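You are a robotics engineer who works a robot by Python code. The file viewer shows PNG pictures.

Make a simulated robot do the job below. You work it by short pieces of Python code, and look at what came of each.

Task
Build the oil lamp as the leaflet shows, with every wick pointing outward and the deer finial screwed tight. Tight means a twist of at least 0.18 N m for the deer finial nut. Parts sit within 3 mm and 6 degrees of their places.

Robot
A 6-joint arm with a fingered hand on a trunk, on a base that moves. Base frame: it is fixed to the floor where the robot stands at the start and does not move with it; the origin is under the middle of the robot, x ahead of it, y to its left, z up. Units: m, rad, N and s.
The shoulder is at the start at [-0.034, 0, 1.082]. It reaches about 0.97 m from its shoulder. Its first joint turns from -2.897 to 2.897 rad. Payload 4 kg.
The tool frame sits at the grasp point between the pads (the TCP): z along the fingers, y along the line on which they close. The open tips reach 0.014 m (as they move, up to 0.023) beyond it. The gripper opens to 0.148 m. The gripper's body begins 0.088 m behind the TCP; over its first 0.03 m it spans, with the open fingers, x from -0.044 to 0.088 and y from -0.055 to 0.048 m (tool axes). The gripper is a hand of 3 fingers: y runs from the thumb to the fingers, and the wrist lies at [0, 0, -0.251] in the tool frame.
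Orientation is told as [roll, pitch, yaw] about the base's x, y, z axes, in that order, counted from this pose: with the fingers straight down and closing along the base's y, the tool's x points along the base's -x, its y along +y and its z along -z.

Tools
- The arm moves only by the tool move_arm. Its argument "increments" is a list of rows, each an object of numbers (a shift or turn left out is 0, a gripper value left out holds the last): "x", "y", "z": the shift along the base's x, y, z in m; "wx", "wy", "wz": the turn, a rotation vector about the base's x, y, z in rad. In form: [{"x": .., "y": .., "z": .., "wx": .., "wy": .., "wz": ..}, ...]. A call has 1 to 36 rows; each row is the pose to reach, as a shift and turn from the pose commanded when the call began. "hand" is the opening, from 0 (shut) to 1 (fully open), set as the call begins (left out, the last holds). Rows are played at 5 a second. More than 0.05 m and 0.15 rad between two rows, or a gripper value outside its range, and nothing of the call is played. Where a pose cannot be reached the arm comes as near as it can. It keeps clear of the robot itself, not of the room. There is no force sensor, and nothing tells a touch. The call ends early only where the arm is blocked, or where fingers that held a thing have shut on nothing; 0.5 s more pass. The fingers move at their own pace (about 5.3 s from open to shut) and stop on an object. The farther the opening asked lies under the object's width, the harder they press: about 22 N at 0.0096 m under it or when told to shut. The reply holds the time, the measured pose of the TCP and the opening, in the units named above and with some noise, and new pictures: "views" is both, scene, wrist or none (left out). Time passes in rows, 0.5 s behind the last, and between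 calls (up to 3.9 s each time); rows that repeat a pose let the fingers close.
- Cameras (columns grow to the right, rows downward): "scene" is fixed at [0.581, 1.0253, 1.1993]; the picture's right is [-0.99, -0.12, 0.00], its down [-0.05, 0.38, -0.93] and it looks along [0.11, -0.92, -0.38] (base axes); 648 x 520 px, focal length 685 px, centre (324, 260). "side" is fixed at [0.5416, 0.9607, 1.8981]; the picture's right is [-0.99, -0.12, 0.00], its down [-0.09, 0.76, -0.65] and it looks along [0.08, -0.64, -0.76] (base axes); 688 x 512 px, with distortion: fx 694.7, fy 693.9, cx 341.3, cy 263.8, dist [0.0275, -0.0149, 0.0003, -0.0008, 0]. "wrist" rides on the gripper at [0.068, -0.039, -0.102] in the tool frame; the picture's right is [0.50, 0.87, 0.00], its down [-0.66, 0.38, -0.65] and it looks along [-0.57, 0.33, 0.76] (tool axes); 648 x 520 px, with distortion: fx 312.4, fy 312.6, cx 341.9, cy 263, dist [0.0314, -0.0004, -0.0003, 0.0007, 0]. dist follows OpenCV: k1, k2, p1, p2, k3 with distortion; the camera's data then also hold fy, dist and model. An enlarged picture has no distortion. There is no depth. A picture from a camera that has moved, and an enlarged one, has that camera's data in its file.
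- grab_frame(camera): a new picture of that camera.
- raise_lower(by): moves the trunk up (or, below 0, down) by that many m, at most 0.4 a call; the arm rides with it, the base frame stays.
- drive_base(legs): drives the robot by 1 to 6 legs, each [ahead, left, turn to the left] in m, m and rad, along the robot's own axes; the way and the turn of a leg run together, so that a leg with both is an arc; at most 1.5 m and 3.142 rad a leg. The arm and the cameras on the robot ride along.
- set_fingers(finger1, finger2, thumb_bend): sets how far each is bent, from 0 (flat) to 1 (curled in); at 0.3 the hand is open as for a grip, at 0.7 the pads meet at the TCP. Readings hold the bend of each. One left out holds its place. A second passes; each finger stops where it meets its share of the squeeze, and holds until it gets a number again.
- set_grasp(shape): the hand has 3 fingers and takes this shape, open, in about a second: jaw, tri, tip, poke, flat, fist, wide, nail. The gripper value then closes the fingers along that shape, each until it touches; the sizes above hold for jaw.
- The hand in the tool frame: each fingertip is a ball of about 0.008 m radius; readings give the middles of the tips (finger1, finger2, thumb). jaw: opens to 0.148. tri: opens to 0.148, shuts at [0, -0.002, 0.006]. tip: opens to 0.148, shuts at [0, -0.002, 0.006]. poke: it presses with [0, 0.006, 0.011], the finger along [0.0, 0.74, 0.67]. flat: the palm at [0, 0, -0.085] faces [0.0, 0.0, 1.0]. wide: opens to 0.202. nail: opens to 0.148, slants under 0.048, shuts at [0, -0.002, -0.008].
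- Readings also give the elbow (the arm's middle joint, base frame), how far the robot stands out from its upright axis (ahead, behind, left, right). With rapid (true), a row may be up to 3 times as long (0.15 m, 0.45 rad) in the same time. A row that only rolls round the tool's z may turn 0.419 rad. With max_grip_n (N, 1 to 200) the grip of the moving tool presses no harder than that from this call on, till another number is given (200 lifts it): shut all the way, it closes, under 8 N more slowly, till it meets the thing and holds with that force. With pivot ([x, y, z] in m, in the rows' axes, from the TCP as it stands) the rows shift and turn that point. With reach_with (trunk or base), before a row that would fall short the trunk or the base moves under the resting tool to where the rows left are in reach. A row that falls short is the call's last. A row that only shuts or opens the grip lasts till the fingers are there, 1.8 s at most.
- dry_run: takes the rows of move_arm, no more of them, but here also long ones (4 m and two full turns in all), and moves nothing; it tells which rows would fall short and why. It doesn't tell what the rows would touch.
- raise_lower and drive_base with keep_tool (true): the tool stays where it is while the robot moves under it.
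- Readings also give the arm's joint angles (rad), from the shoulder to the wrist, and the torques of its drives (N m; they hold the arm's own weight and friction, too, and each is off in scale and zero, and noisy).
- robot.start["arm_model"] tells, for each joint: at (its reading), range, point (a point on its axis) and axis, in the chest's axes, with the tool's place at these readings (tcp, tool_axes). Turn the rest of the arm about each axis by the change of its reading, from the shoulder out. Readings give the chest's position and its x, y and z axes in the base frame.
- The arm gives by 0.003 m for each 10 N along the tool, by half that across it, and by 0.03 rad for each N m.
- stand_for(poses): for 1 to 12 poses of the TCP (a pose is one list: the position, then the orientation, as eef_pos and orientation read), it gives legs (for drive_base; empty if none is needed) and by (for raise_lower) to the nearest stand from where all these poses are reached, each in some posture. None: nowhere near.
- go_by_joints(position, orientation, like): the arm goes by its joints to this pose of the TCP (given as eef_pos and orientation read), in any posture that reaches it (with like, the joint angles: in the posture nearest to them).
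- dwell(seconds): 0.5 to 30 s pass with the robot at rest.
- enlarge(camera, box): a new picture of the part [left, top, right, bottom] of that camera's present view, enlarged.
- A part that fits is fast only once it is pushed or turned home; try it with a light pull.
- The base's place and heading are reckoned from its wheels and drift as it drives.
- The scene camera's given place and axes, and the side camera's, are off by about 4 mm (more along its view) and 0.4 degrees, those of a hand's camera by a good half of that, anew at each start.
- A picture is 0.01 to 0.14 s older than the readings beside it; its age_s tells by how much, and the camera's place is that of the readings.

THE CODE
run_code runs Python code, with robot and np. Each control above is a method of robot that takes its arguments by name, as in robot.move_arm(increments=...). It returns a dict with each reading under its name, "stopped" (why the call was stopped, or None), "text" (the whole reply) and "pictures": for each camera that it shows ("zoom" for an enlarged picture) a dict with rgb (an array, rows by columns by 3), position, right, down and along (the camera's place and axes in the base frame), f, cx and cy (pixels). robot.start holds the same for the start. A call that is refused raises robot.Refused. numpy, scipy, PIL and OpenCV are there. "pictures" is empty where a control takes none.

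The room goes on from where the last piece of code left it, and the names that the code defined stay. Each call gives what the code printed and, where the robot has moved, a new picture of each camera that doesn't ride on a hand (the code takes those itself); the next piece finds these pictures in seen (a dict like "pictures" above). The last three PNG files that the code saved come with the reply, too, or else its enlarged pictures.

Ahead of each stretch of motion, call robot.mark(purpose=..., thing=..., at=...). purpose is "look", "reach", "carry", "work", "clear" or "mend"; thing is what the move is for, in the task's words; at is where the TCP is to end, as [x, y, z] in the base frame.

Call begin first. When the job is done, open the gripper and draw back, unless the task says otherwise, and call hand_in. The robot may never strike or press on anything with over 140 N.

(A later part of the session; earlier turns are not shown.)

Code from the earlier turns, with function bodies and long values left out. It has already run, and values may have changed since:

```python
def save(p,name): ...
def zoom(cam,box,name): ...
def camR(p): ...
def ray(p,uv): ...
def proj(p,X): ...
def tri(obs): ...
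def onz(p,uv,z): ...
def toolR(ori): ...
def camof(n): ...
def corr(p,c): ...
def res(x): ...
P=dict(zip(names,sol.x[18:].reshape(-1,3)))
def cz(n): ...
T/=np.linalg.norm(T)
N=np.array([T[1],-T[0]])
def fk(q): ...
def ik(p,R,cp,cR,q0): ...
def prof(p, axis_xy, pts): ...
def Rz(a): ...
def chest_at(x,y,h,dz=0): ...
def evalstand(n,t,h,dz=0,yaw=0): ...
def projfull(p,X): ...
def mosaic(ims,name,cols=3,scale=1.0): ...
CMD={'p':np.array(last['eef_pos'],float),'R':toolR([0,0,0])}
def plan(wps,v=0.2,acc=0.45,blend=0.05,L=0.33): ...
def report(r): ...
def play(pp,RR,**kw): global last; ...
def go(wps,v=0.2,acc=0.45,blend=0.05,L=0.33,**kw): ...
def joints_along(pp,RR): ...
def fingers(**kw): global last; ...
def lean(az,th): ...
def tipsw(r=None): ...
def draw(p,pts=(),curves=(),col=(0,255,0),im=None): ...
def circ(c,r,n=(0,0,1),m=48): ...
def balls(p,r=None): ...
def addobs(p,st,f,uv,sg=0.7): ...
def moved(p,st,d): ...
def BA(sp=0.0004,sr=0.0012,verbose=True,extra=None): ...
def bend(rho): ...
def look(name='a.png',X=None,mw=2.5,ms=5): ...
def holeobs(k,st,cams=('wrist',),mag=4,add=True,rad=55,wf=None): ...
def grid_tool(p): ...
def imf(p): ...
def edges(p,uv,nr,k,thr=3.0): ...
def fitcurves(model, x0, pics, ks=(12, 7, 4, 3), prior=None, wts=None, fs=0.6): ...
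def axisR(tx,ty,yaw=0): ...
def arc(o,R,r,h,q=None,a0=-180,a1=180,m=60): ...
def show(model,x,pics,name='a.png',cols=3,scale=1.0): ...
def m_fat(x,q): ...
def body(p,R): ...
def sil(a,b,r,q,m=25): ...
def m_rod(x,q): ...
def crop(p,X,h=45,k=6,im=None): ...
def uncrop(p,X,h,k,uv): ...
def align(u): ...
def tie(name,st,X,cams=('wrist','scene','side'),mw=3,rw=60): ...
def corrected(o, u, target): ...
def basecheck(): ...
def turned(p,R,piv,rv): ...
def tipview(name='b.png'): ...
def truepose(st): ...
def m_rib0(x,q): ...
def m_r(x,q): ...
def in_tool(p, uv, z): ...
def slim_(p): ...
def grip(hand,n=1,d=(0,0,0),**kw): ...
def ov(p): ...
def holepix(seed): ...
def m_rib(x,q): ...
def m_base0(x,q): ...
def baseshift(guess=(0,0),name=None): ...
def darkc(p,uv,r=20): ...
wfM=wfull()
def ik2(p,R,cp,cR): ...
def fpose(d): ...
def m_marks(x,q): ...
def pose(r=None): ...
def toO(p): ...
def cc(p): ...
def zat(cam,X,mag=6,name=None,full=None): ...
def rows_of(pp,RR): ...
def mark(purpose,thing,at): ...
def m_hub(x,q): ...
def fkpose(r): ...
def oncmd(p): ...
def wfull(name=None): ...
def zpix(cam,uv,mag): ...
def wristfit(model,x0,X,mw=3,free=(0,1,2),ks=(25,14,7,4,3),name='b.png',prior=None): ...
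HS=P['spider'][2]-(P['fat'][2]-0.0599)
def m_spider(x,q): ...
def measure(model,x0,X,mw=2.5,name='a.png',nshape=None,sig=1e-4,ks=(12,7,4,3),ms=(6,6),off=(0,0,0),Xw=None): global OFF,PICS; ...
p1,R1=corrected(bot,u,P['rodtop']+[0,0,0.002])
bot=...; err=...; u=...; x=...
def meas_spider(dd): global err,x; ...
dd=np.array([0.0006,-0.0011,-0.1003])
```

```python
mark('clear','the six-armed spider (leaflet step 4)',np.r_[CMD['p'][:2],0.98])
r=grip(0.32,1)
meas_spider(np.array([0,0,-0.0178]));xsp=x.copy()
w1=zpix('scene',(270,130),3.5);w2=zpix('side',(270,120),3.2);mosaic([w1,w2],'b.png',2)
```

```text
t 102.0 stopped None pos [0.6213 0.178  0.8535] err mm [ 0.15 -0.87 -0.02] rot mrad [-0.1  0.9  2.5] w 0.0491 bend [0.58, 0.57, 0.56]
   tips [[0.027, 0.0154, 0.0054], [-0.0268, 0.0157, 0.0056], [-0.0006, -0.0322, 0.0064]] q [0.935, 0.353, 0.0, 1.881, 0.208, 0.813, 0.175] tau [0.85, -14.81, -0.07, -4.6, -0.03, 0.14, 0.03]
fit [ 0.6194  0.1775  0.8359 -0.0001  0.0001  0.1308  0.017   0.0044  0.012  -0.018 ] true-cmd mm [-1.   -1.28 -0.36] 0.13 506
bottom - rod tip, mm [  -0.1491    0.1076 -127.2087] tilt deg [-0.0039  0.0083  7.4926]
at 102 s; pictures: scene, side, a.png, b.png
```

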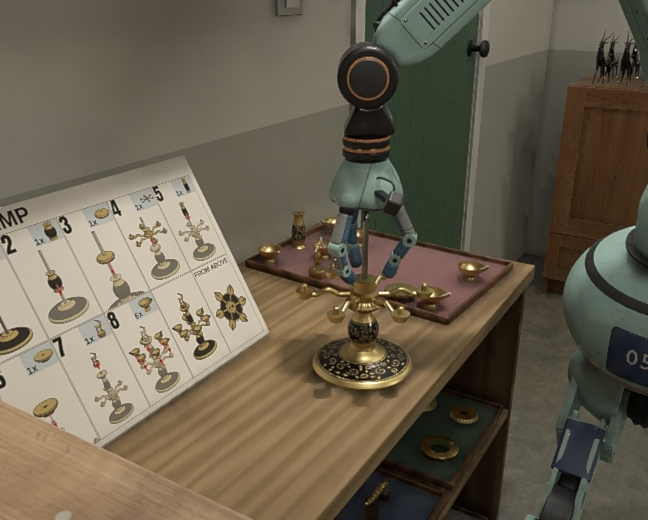

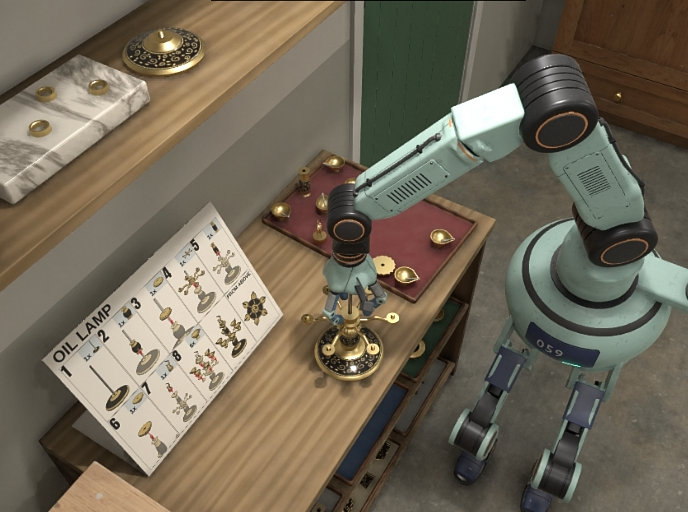

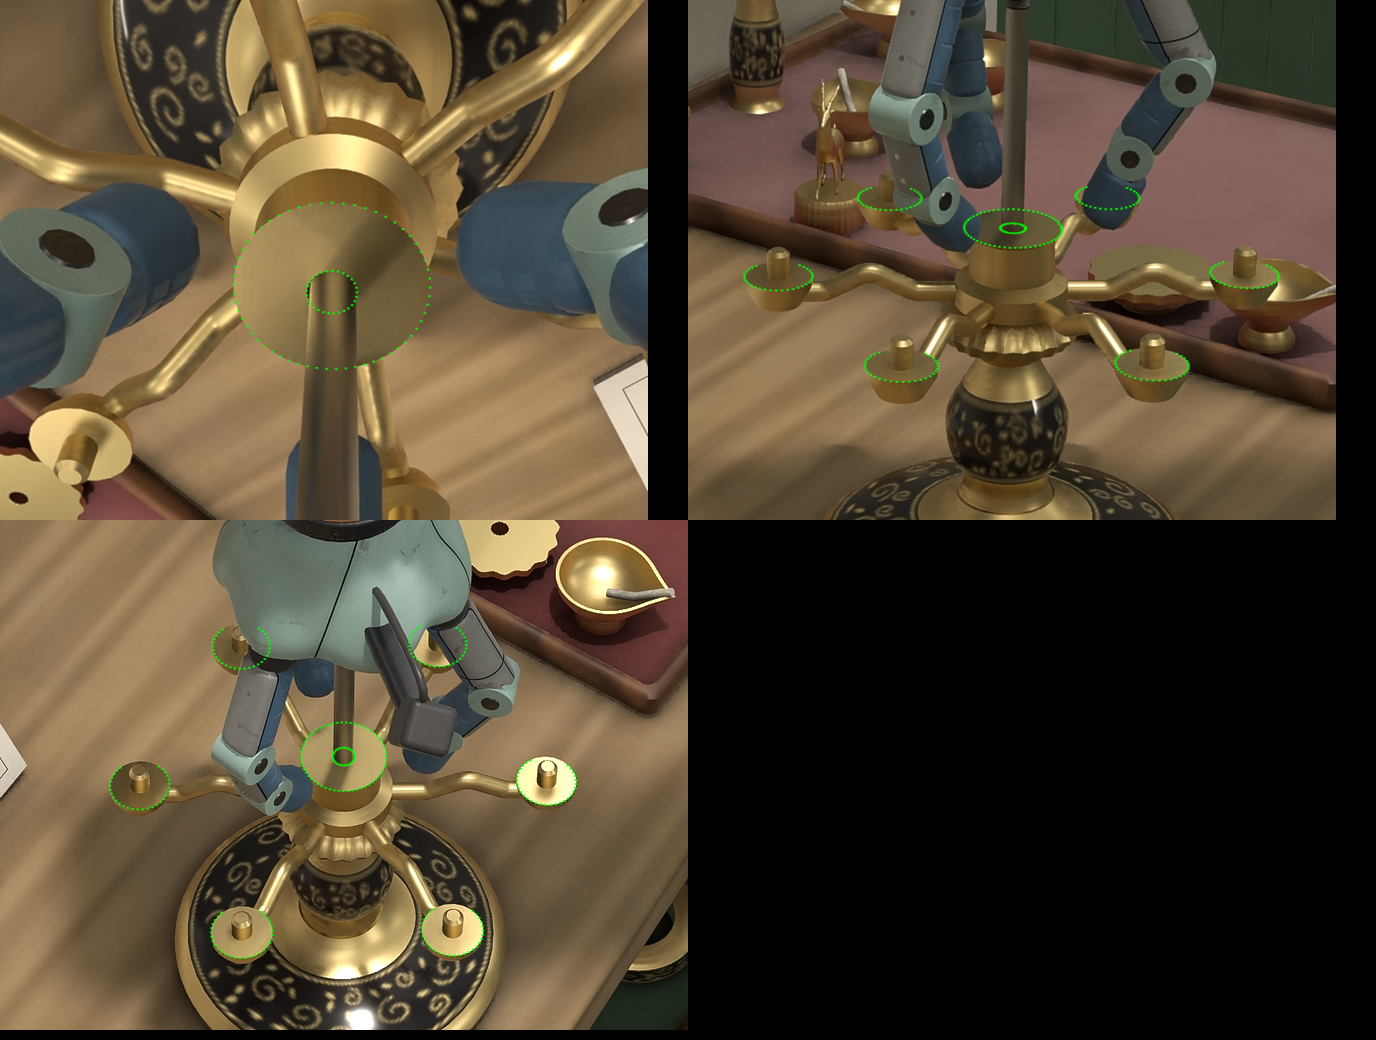

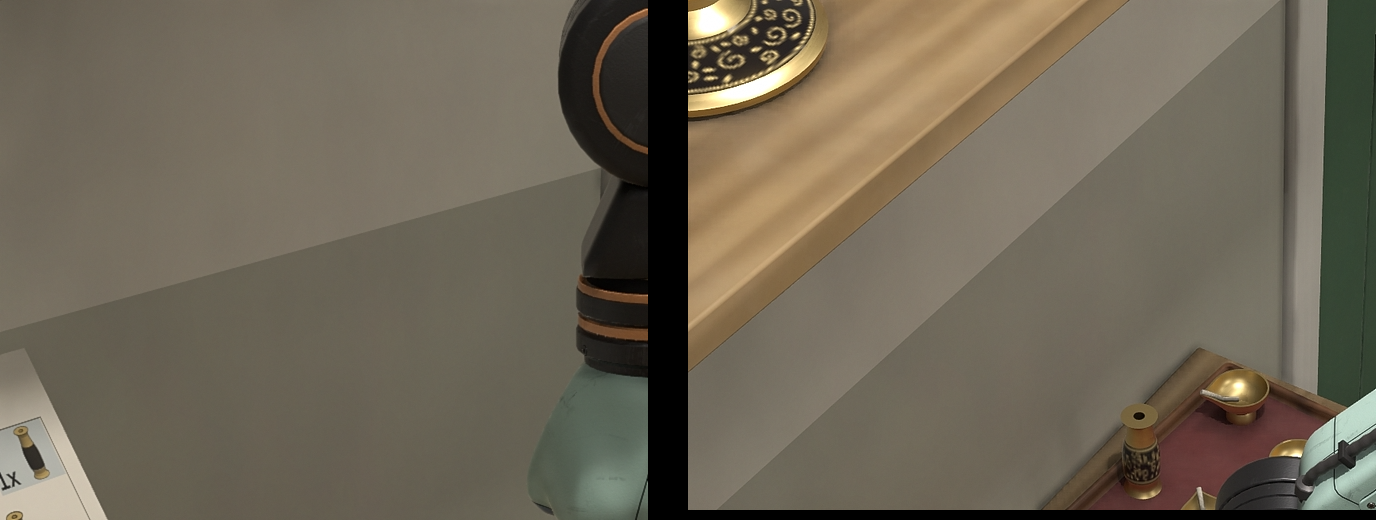

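```python
def plane(p,a,b):
    o,d1=ray(cc(p),a);_,d2=ray(cc(p),b);n=np.cross(d1,d2);return n/np.linalg.norm(n),o
n1,o1=plane(w1,(0,332),(600,169))
for uv in((25,510),(595,0)):
    o,d=ray(cc(w2),uv);X=o+d*((o1-o)@n1)/(d@n1);print('dado',X,N@X[:2])
# shelf: its lower front edge for several heights, and the spare base's size
for z in(1.15,1.2,1.25,1.3,1.35):
    X=onz(cc(w2),(220,186),z);print(z,X,N@X[:2])
sb=zpix('side',(163,52),5);sc_top=zpix('scene',(110,40),3);wt=wfull()
mosaic([sb,sc_top,wt,wfM],'b.png',2)
```

```text
dado [0.9889 0.0312 0.9488] 0.8843282347036088
dado [ 0.7049 -0.5731  0.9489] 0.8804411984327368
1.15 [ 0.8578 -0.0358  1.15  ] 0.7934687171085543
1.2 [0.8368 0.031  1.2   ] 0.7464067836007299
1.25 [0.8159 0.0977 1.25  ] 0.6993448500929055
1.3 [0.7949 0.1644 1.3   ] 0.652282916585081
1.35 [0.7739 0.2311 1.35  ] 0.6052209830772566
at 102 s; pictures: b.png
```

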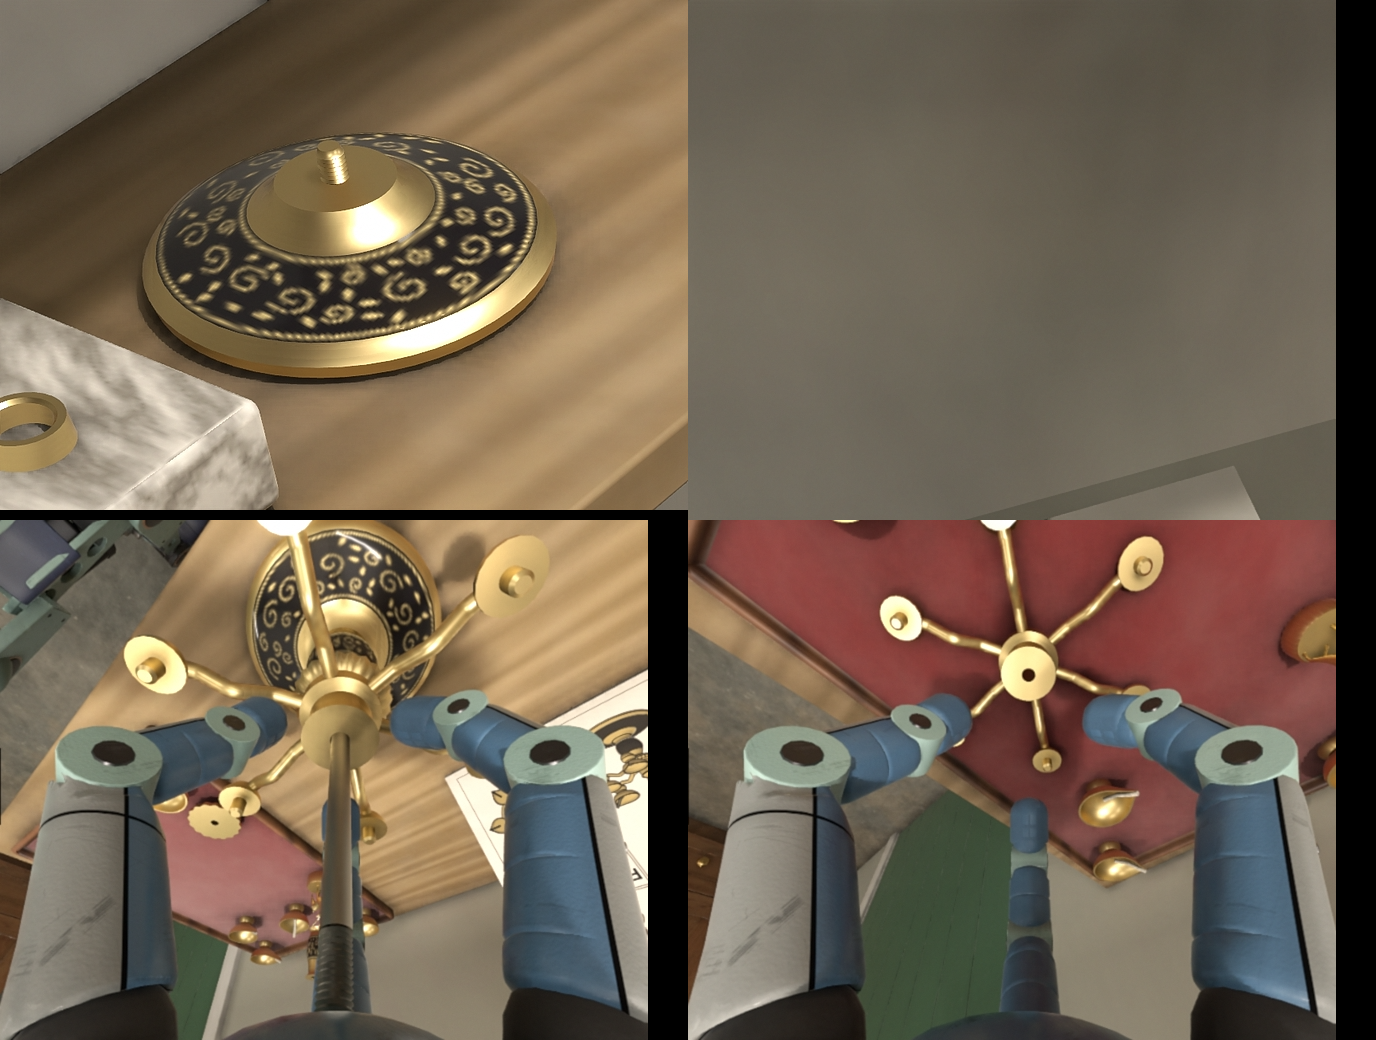

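```python
o,d=ray(cc(sb),(135,86));X=o+d*(0.883-N@o[:2])/(N@d[:2]);print('shelf top',X)
print([round(float(N@P[k][:2]),4) for k in('slim','bC','bF')])
for cam in('scene','side'):
    p=zat(cam,P['slim'],6);uv=proj(cc(p),P['slim']);print(np.array(darkc(p,uv)[0])-uv)
Rs=lean(-25,0);gp=np.r_[P['slim'][:2],P['slim'][2]-0.046+0.006]
mark('reach','the slim vase (leaflet step 5)',gp)
wps=[(np.r_[CMD['p'][:2],0.985],None,0.15),(np.r_[P['slim'][:2]-0.06*N+0.08*T,0.88],Rs),(np.r_[P['slim'][:2],0.83],Rs,0.15),(np.r_[P['slim'][:2],0.805],Rs,0.08)]
pp,RR=plan(wps,v=0.22,blend=[0.03,0.06,0.015]);print(np.round(joints_along(pp,RR)[::4],2))
r=go(wps,v=0.22,blend=[0.03,0.06,0.015],max_grip_n=12)
x=wristfit(m_hub,np.r_[P['slim'],0,0,.014,.0043],P['slim'],mw=4,ks=(40,25,14,7,4,3));print('true-cmd',(P['slim']-x[:3])*1e3)
V=look(mw=2,ms=4)
```

```text
shelf top [0.9891 0.0348 1.3358]
[0.8213, 0.8224, 0.8016]
[0.0157 0.1982]
[-0.2716 -0.0231]
[[ 0.93  0.34  0.    1.87  0.2   0.83  0.18  0.  ]
 [ 0.98  0.2   0.    1.73  0.17  1.12  0.19  0.  ]
 [ 1.28  0.4   0.    1.62  0.21  1.08  0.01  0.  ]
 [ 1.51  0.72  0.    1.27  0.21  1.14 -0.05  0.  ]
 [ 1.64  1.05  0.    0.85  0.21  1.26 -0.11  0.  ]]
t 106.5 stopped None pos [ 0.7793 -0.2718  0.8061] err mm [0.3  0.37 1.1 ] rot mrad [-3.2  2.6  1.6] w 0.0487 bend [0.58, 0.57, 0.57]
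   tips [[0.027, 0.0154, 0.0054], [-0.028, 0.0164, 0.006], [-0.0006, -0.0322, 0.0064]] q [1.662, 1.15, 0.0, 0.756, 0.201, 1.262, -0.129] tau [2.54, -22.84, -0.21, -5.65, -0.02, 0.0, -0.02]
wristfit [ 0.7804 -0.2711  0.7779  0.      0.      0.014   0.0043] 0.12 90 in tool mm [ 1.61  0.76 27.15]
true-cmd [-1.37   -1.1419  0.6161]
at 106 s; pictures: scene, side, b.png, a.png
```

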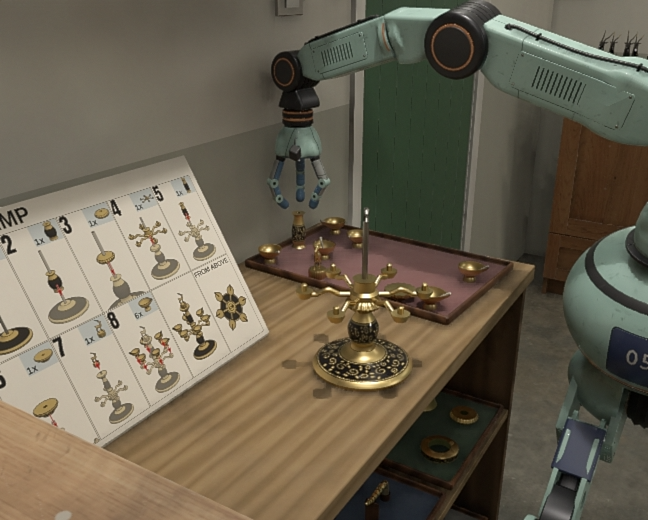

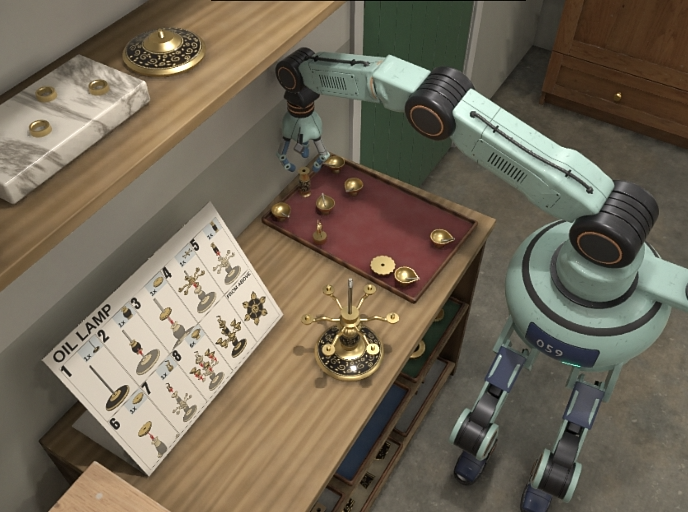

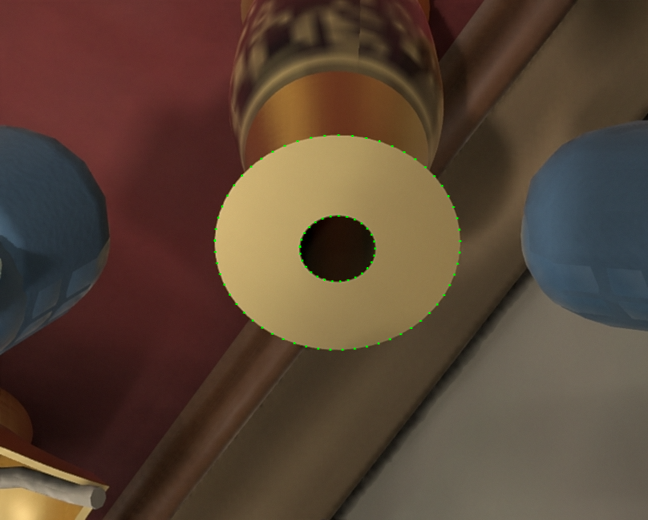

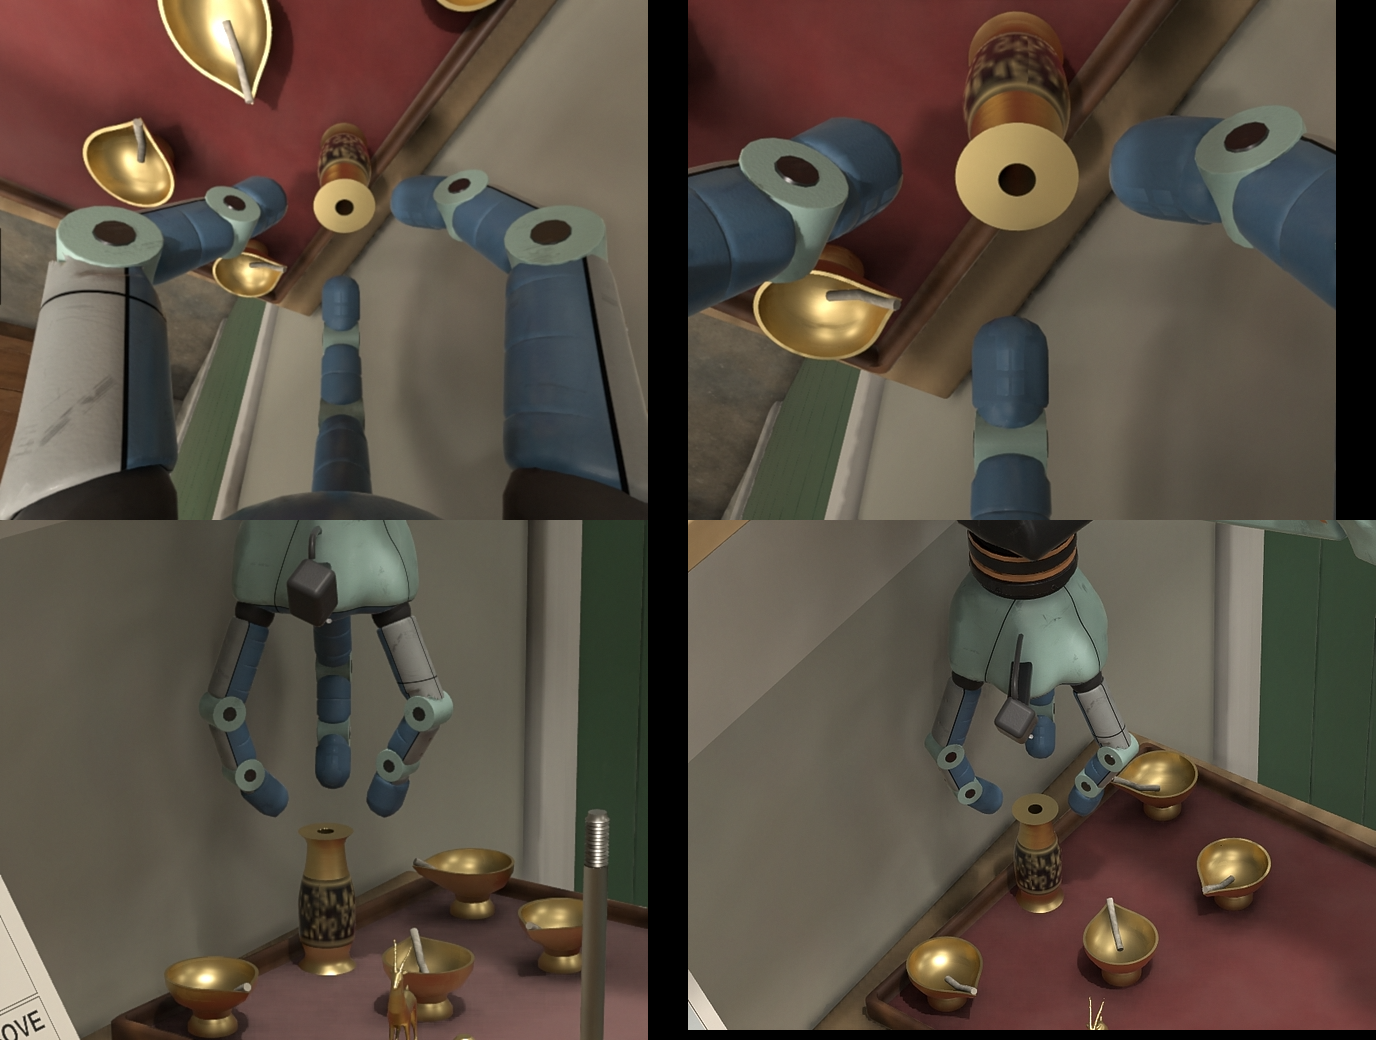

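```python
CEN=np.array([-0.0010,0.0009,0])
d=(x[:3]-CMD['p'])-CMD['R']@(CEN+[0,0,-0.039])
r=go([(CMD['p']+d*[1,1,0.3],None),(CMD['p']+d,None)],v=0.07,blend=0.005)
x=wristfit(m_hub,x,x[:3],mw=2.5,name=None)
e=x[:3]-CMD['p']-CMD['R']@(CEN+[0,0,-0.039]);print(e*1e3)
if np.linalg.norm(e[:2])<0.004:
    r=grip(0.0,3,d=e*[1,1,0]*(np.linalg.norm(e[:2])>0.0008))
def m_slim(x,q):
    o=x[:3];R=axisR(*x[3:5]);cu=[arc(o,R,x[5],0),arc(o,R,x[6],0,m=30)]
    cu.append(arc(o,R,x[7],x[8],q,-80,80,40) if q['cam']=='scene' else arc(o,R,x[7],x[8],q,-65,65,40))
    return cu
x=measure(m_slim,np.r_[P['slim'],0,0,.014,.0043,.015,-.0717],P['slim']-[0,0,0.035],mw=2,nshape=4,sig=4e-4,ks=(20,12,7,4,3),off=P['slim']-x[:3])
```

```text
t 108.0 stopped None pos [ 0.78   -0.2701  0.7402] err mm [ 0.01 -0.35  1.35] rot mrad [-3.2  2.6  1.6] w 0.0487 bend [0.58, 0.57, 0.57]
   tips [[0.027, 0.0154, 0.0054], [-0.028, 0.0164, 0.006], [-0.0006, -0.0322, 0.0064]] q [1.641, 1.234, 0.0, 0.773, 0.209, 1.155, -0.131] tau [3.07, -22.93, 0.09, -5.64, 0.08, 0.08, 0.03]
wristfit [ 0.7801 -0.2709  0.7788  0.      0.      0.014   0.0043] 0.13 89 in tool mm [ -0.95   0.54 -39.94]
[-0.3075  0.1939  0.9439]
t 110.0 stopped None pos [ 0.7799 -0.2702  0.7398] err mm [-0.09 -0.45  0.95] rot mrad [-3.2  2.6  1.6] w 0.0262 bend [0.64, 0.64, 0.63]
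   tips [[0.017, 0.01, 0.0047], [-0.0174, 0.0094, 0.0046], [-0.0003, -0.0189, 0.005]] q [1.641, 1.234, 0.0, 0.775, 0.211, 1.155, -0.131] tau [3.22, -23.81, -0.31, -5.87, 0.06, 0.07, 0.04]
fit [ 0.7785 -0.2717  0.7785  0.0015 -0.0009  0.014   0.0043  0.0149 -0.0719] true-cmd mm [-1.39 -1.67 -0.93] 0.12 358
at 110 s; pictures: scene, side, a.png
```

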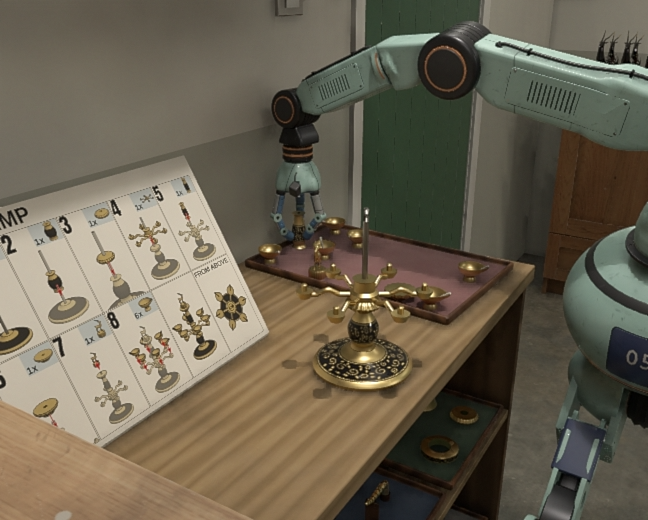

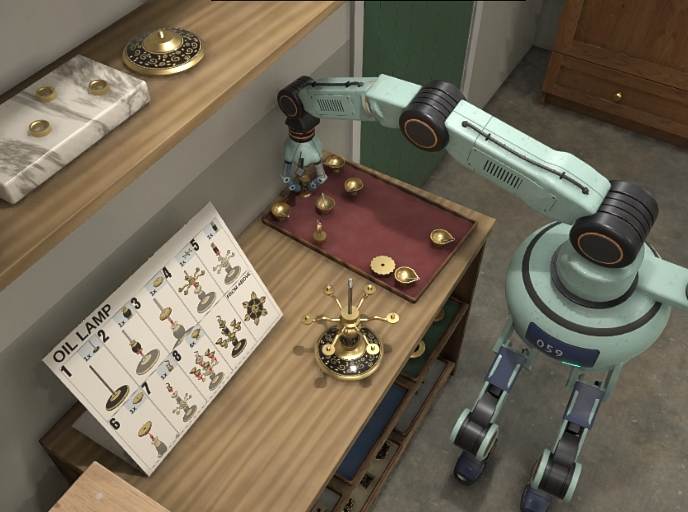

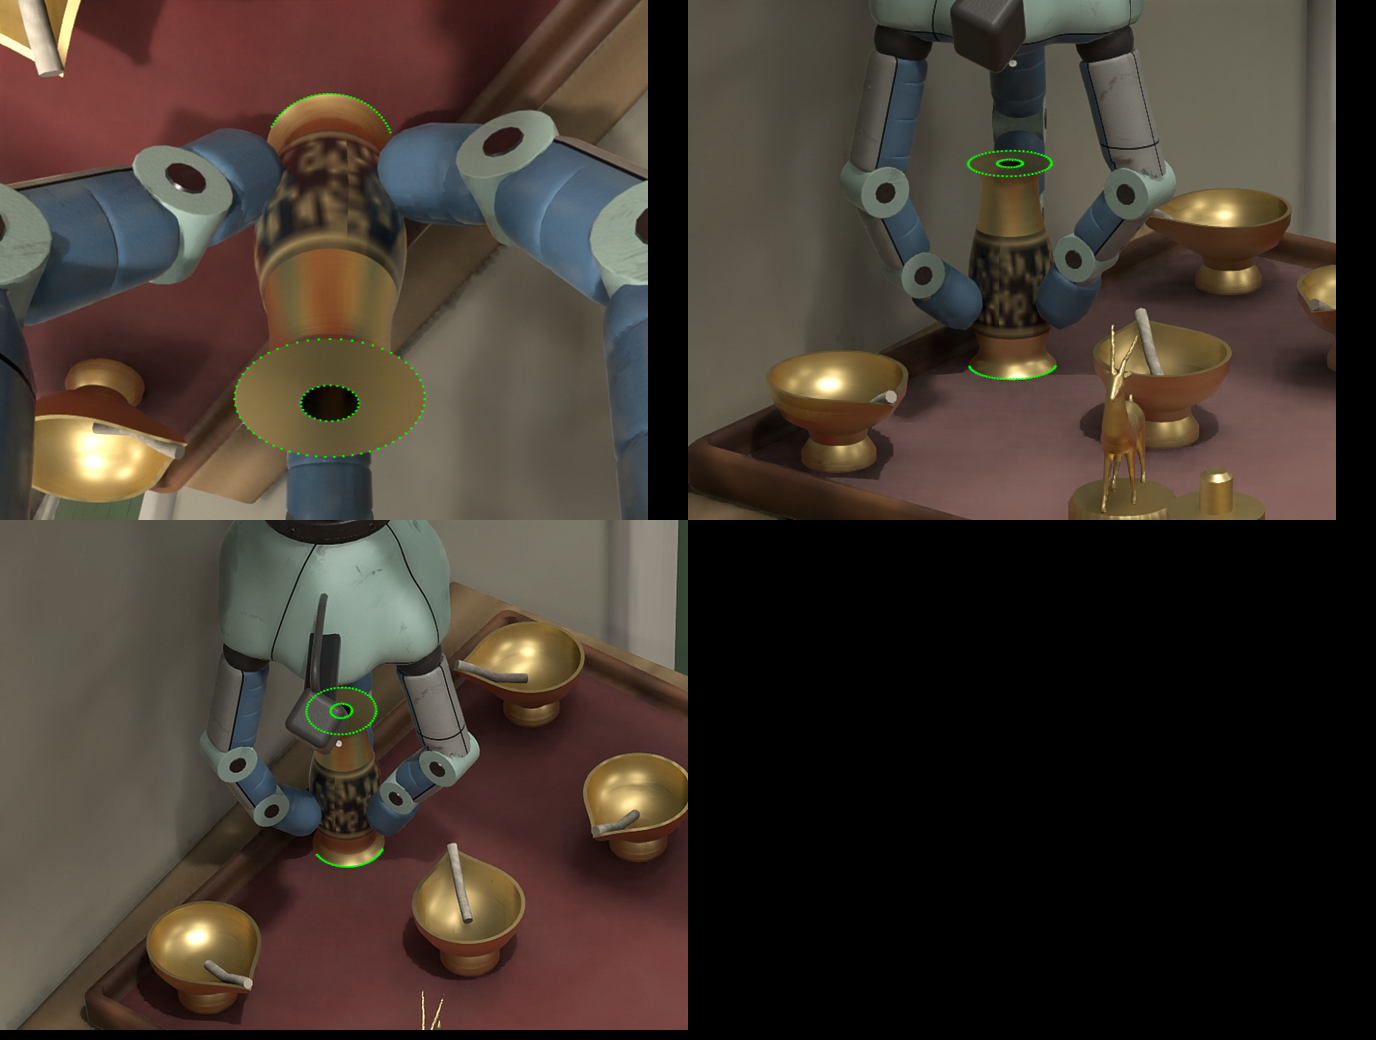

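```python
xsl=x.copy();HL=-x[8]
hold={'o':CMD['R'].T@(x[:3]-OFF-CMD['p']),'R':CMD['R'].T@axisR(*x[3:5])}
Rn=lean(-8,0);OFFR=np.array([-0.0011,-0.0011,-0.0007])
hov=P['rodtop']+[0,0,HL+0.008]-Rn@hold['o']-OFFR
mark('carry','the slim vase (leaflet step 5)',np.r_[P['rodtop'][:2],xsp[2]+HL-0.040])
up=CMD['p']+np.r_[-0.005*N,0.11];mid=np.r_[CMD['p'][:2]+(hov-CMD['p'])[:2]*0.7,hov[2]+0.015]
r=go([(up,None,0.12),(mid,Rn),(hov,Rn)],v=0.2,acc=0.3,blend=[0.03,0.08])
def meas_part(model,dd,H,ks=(8,5,3),nshape=4,mw=2):
    global x,err,u
    x=measure(model,np.r_[x[:3]+dd,x[3:]],x[:3]+dd-[0,0,H/2],nshape=nshape,ks=ks,mw=mw,off=OFF)
    u=axisR(*x[3:5])[:,2];err=x[:3]-u*H-P['rodtop'];print('bottom - rod tip, mm',err*1e3,'tilt deg',np.degrees(x[3:5]))
OFF=OFFR;x[:3]=CMD['p']+CMD['R']@hold['o']+OFF
meas_part(m_slim,np.zeros(3),HL,ks=(20,12,7,4,3))
```

```text
t 114.5 stopped None pos [0.6228 0.1787 0.9766] err mm [ 2.17 -0.09  1.44] rot mrad [-2.4  4.4 -4.1] w 0.0255 bend [0.64, 0.64, 0.63]
   tips [[0.017, 0.01, 0.0047], [-0.0174, 0.0094, 0.0046], [-0.0003, -0.0189, 0.005]] q [0.981, 0.19, 0.0, 1.735, 0.18, 1.117, 0.253] tau [1.05, -13.35, -0.05, -6.28, 0.03, 0.18, -0.04]
fit [ 0.6212  0.1775  1.0158  0.0033  0.0047  0.014   0.0043  0.0149 -0.072 ] true-cmd mm [ 0.6  -1.28  0.39] 0.16 376
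bottom - rod tip, mm [ 1.4559 -0.2448  8.763 ] tilt deg [0.1863 0.2686]
at 114 s; pictures: scene, side, a.png
```

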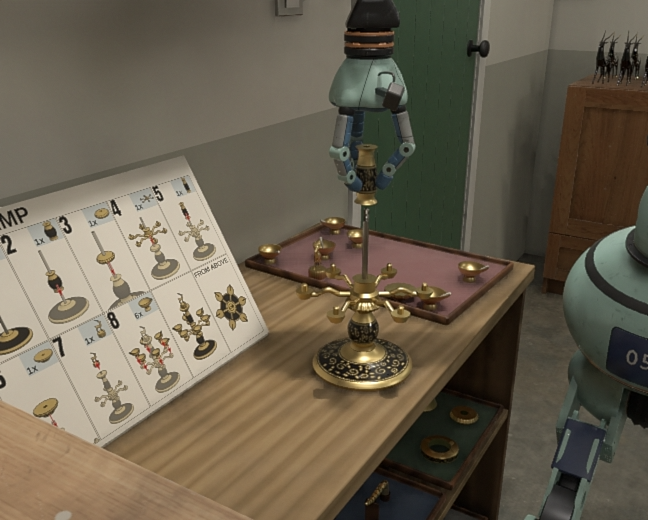

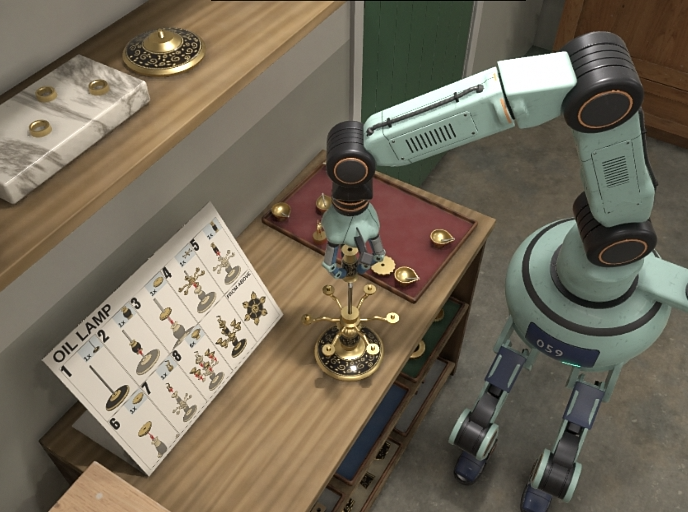

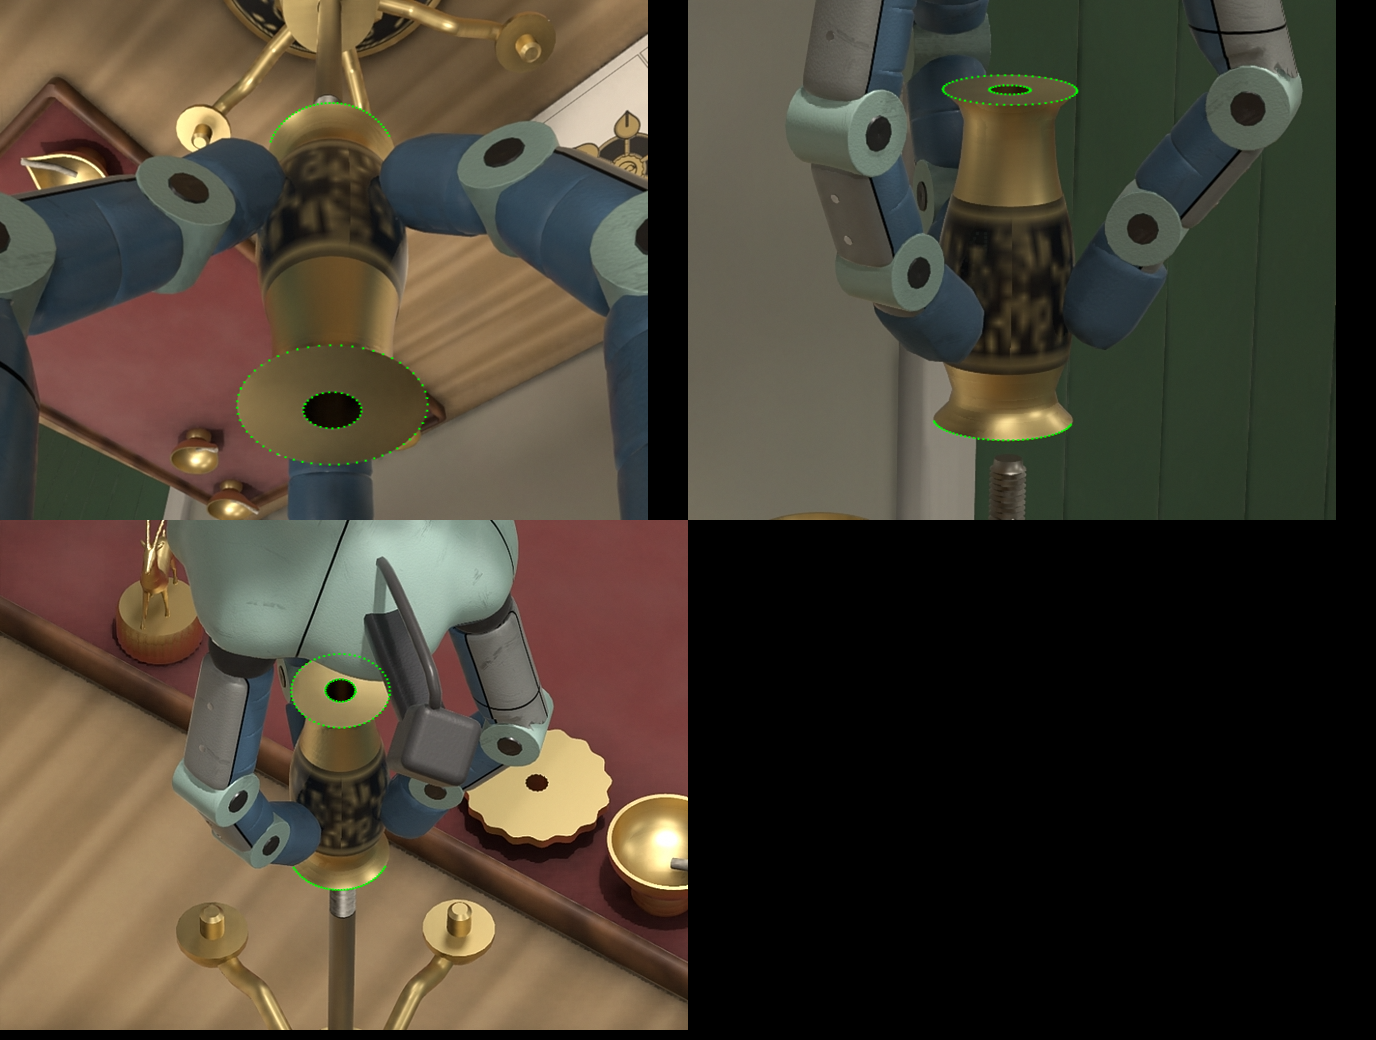

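```python
def thread_on(model,H,first,depth=0.013,nshape=4,mw=2,tol=0.0010):
    dd=np.r_[first,0.0022-err[2]];go([(CMD['p']+dd,None)],v=0.02);meas_part(model,dd,H,nshape=nshape,mw=mw)
    for i in range(3):
        if np.linalg.norm(err[:2])<tol: break
        dd=np.r_[-err[:2]*0.75,-0.0005 if err[2]>0.0015 else 0];go([(CMD['p']+dd,None)],v=0.01);meas_part(model,dd,H,nshape=nshape,mw=mw)
    if np.linalg.norm(err[:2])>=tol: return False
    dd=np.r_[-err[:2]*0.5,-depth-err[2]]
    go([(CMD['p']+dd*[1,1,0.1],None,0.015),(CMD['p']+dd,None,0.02)],blend=0.001);meas_part(model,dd,H,nshape=nshape,mw=mw)
    return err[2]<-depth+0.003
ok=thread_on(m_slim,HL,[-0.0004,0.0]);print(ok)
```

```text
t 115.2 stopped None pos [0.6188 0.1777 0.9689] err mm [-1.42 -1.03  0.3 ] rot mrad [-1.4  4.2 -4.1] w 0.0253 bend [0.64, 0.64, 0.63]
   tips [[0.0162, 0.0087, 0.0052], [-0.0169, 0.0095, 0.0052], [-0.0003, -0.0189, 0.005]] q [0.979, 0.194, 0.0, 1.754, 0.182, 1.094, 0.251] tau [0.66, -13.32, 0.14, -6.16, -0.01, 0.02, -0.04]
fit [ 0.6198  0.1777  1.0086  0.0036  0.0043  0.014   0.0043  0.0149 -0.0719] true-cmd mm [-0.56 -1.19 -0.21] 0.16 382
bottom - rod tip, mm [-0.0213 -0.0052  1.534 ] tilt deg [0.2043 0.2452]
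t 116.3 stopped None pos [0.6205 0.1782 0.9535] err mm [ 0.26 -0.62 -0.56] rot mrad [-1.1  6.2 -4.1] w 0.0256 bend [0.64, 0.64, 0.63]
   tips [[0.0167, 0.0094, 0.005], [-0.0164, 0.0092, 0.005], [-0.0003, -0.0189, 0.005]] q [0.972, 0.211, 0.0, 1.777, 0.185, 1.056, 0.248] tau [0.26, -13.76, -0.19, -5.75, -0.02, 0.04, 0.09]
fit [ 0.6199  0.1776  0.9935  0.0015  0.0011  0.014   0.0043  0.0149 -0.0719] true-cmd mm [-0.33 -1.1  -0.76] 0.14 371
bottom - rod tip, mm [  0.2372   0.0828 -13.552 ] tilt deg [0.0837 0.0637]
True
at 116 s; pictures: scene, side, a.png
```

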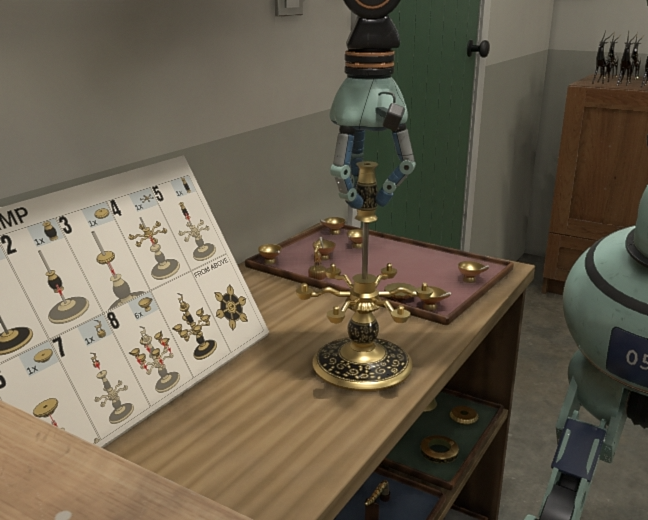

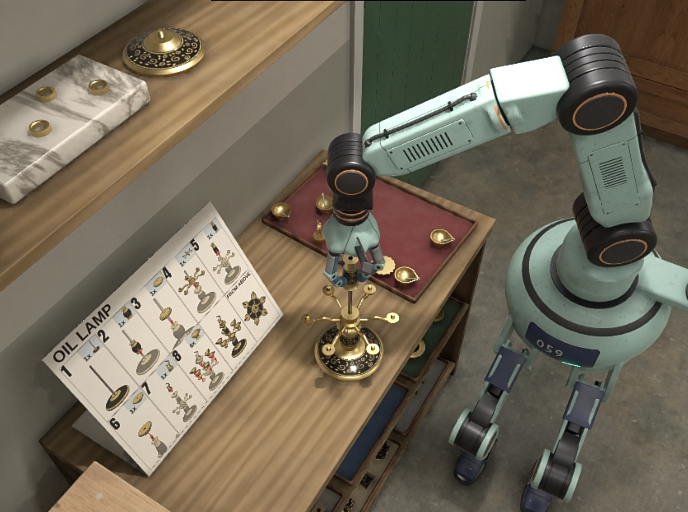

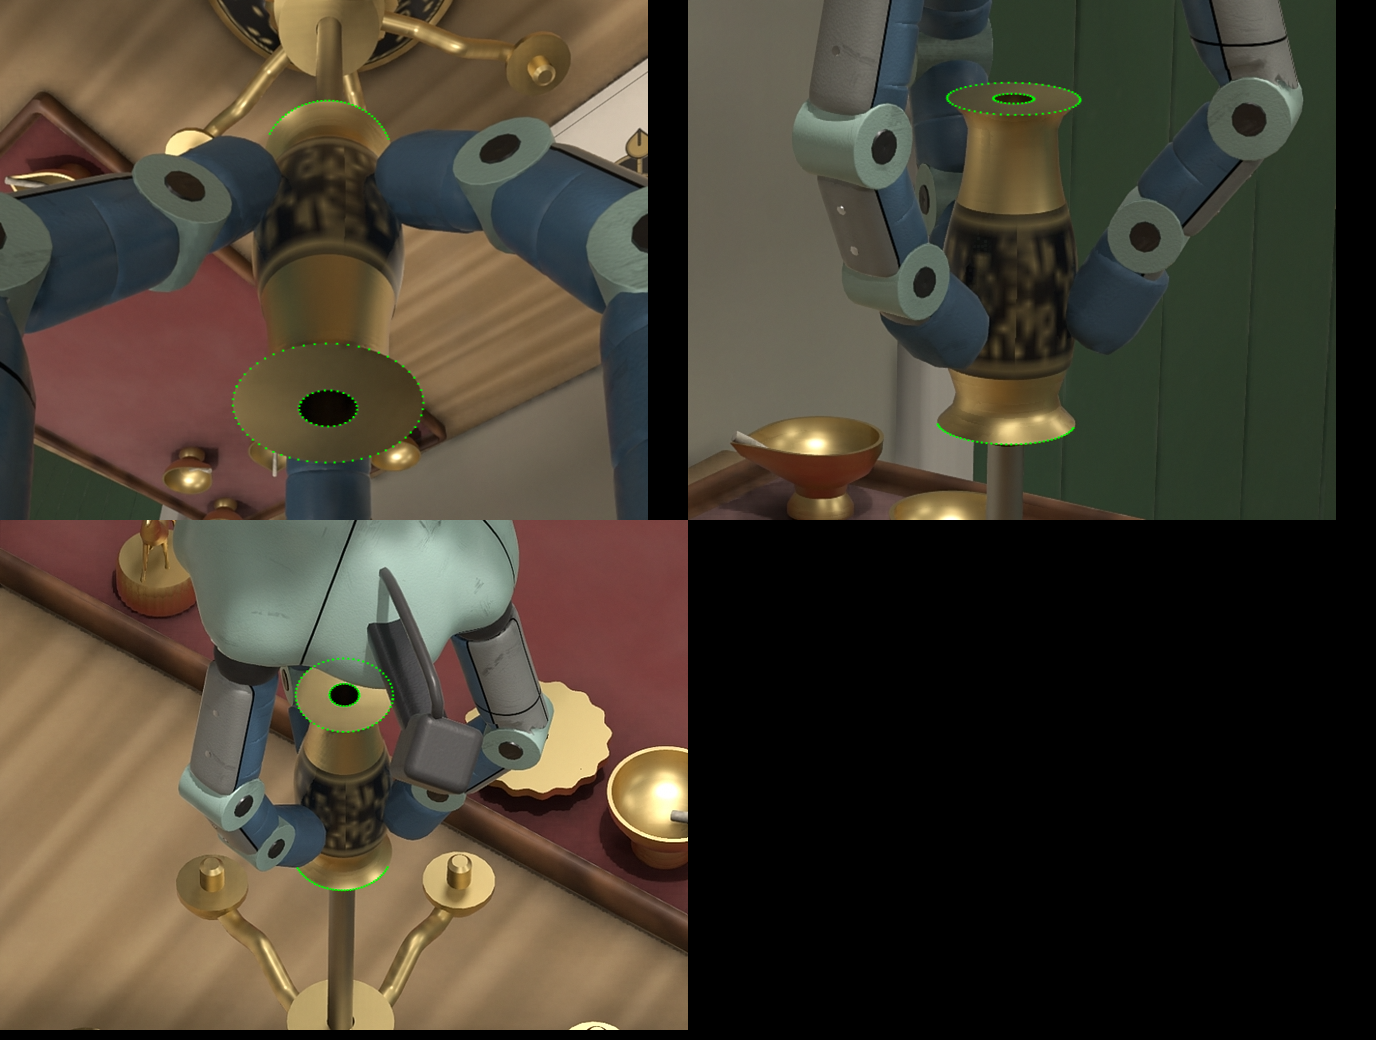

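```python
dz=xsp[2]-(P['rodtop'][2]+err[2]);dd=np.array([0,-0.0002,dz])
r=go([(CMD['p']+dd+[0,0,0.008],None,0.06),(CMD['p']+dd,None,0.02)],blend=0.001)
meas_part(m_slim,dd,HL);print('gap mm',(x[2]-HL-xsp[2])*1e3)
if x[2]-HL-xsp[2]<0.002:
    mark('clear','the slim vase (leaflet step 5)',np.r_[CMD['p'][:2],0.98])
    r=grip(0.30,1);meas_part(m_slim,np.zeros(3),HL);print('gap mm',(x[2]-HL-xsp[2])*1e3);zslim=x[2]
c_=onz(cz('w1'),(553,418),0.714);print('tray corner',N@c_[:2],T@c_[:2],T@P['plate'][:2])
print(onz(cz('w1'),(500,440),0.714)[:2]@T)
```

```text
t 118.6 stopped None pos [0.6208 0.1784 0.8683] err mm [ 0.56 -0.21 -0.04] rot mrad [-1.4  4.2 -4.1] w 0.0256 bend [0.64, 0.64, 0.63]
   tips [[0.0167, 0.0094, 0.005], [-0.0167, 0.0098, 0.0063], [-0.0003, -0.0189, 0.005]] q [0.941, 0.321, 0.0, 1.881, 0.213, 0.838, 0.229] tau [0.63, -14.45, 0.06, -4.63, 0.07, 0.24, 0.0]
fit [ 0.6192  0.1773  0.9082 -0.0019 -0.0092  0.014   0.0044  0.0149 -0.0719] true-cmd mm [-1.28 -0.69 -0.34] 0.18 334
bottom - rod tip, mm [ -0.2355   0.5269 -98.7953] tilt deg [-0.1116 -0.527 ]
gap mm 0.47846815653562746
t 119.6 stopped None pos [0.6207 0.1785 0.8686] err mm [ 0.46 -0.12  0.26] rot mrad [-1.4  4.2 -4.1] w 0.045 bend [0.58, 0.58, 0.58]
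   tips [[0.0254, 0.0157, 0.0055], [-0.0261, 0.015, 0.0061], [-0.0004, -0.03, 0.0052]] q [0.942, 0.321, 0.0, 1.881, 0.213, 0.84, 0.229] tau [1.23, -13.11, -0.59, -4.57, 0.01, 0.07, 0.01]
fit [ 0.6192  0.1776  0.9076 -0.0009 -0.0039  0.014   0.0044  0.0149 -0.0719] true-cmd mm [-1.43 -0.63 -0.31] 0.19 337
bottom - rod tip, mm [ -0.3058   0.457  -99.3688] tilt deg [-0.0514 -0.2238]
gap mm -0.09244595206858719
tray corner 0.4327335127575895 0.2360000642905968 0.19745142754762374
0.2338639250241714
at 120 s; pictures: scene, side, a.png
```

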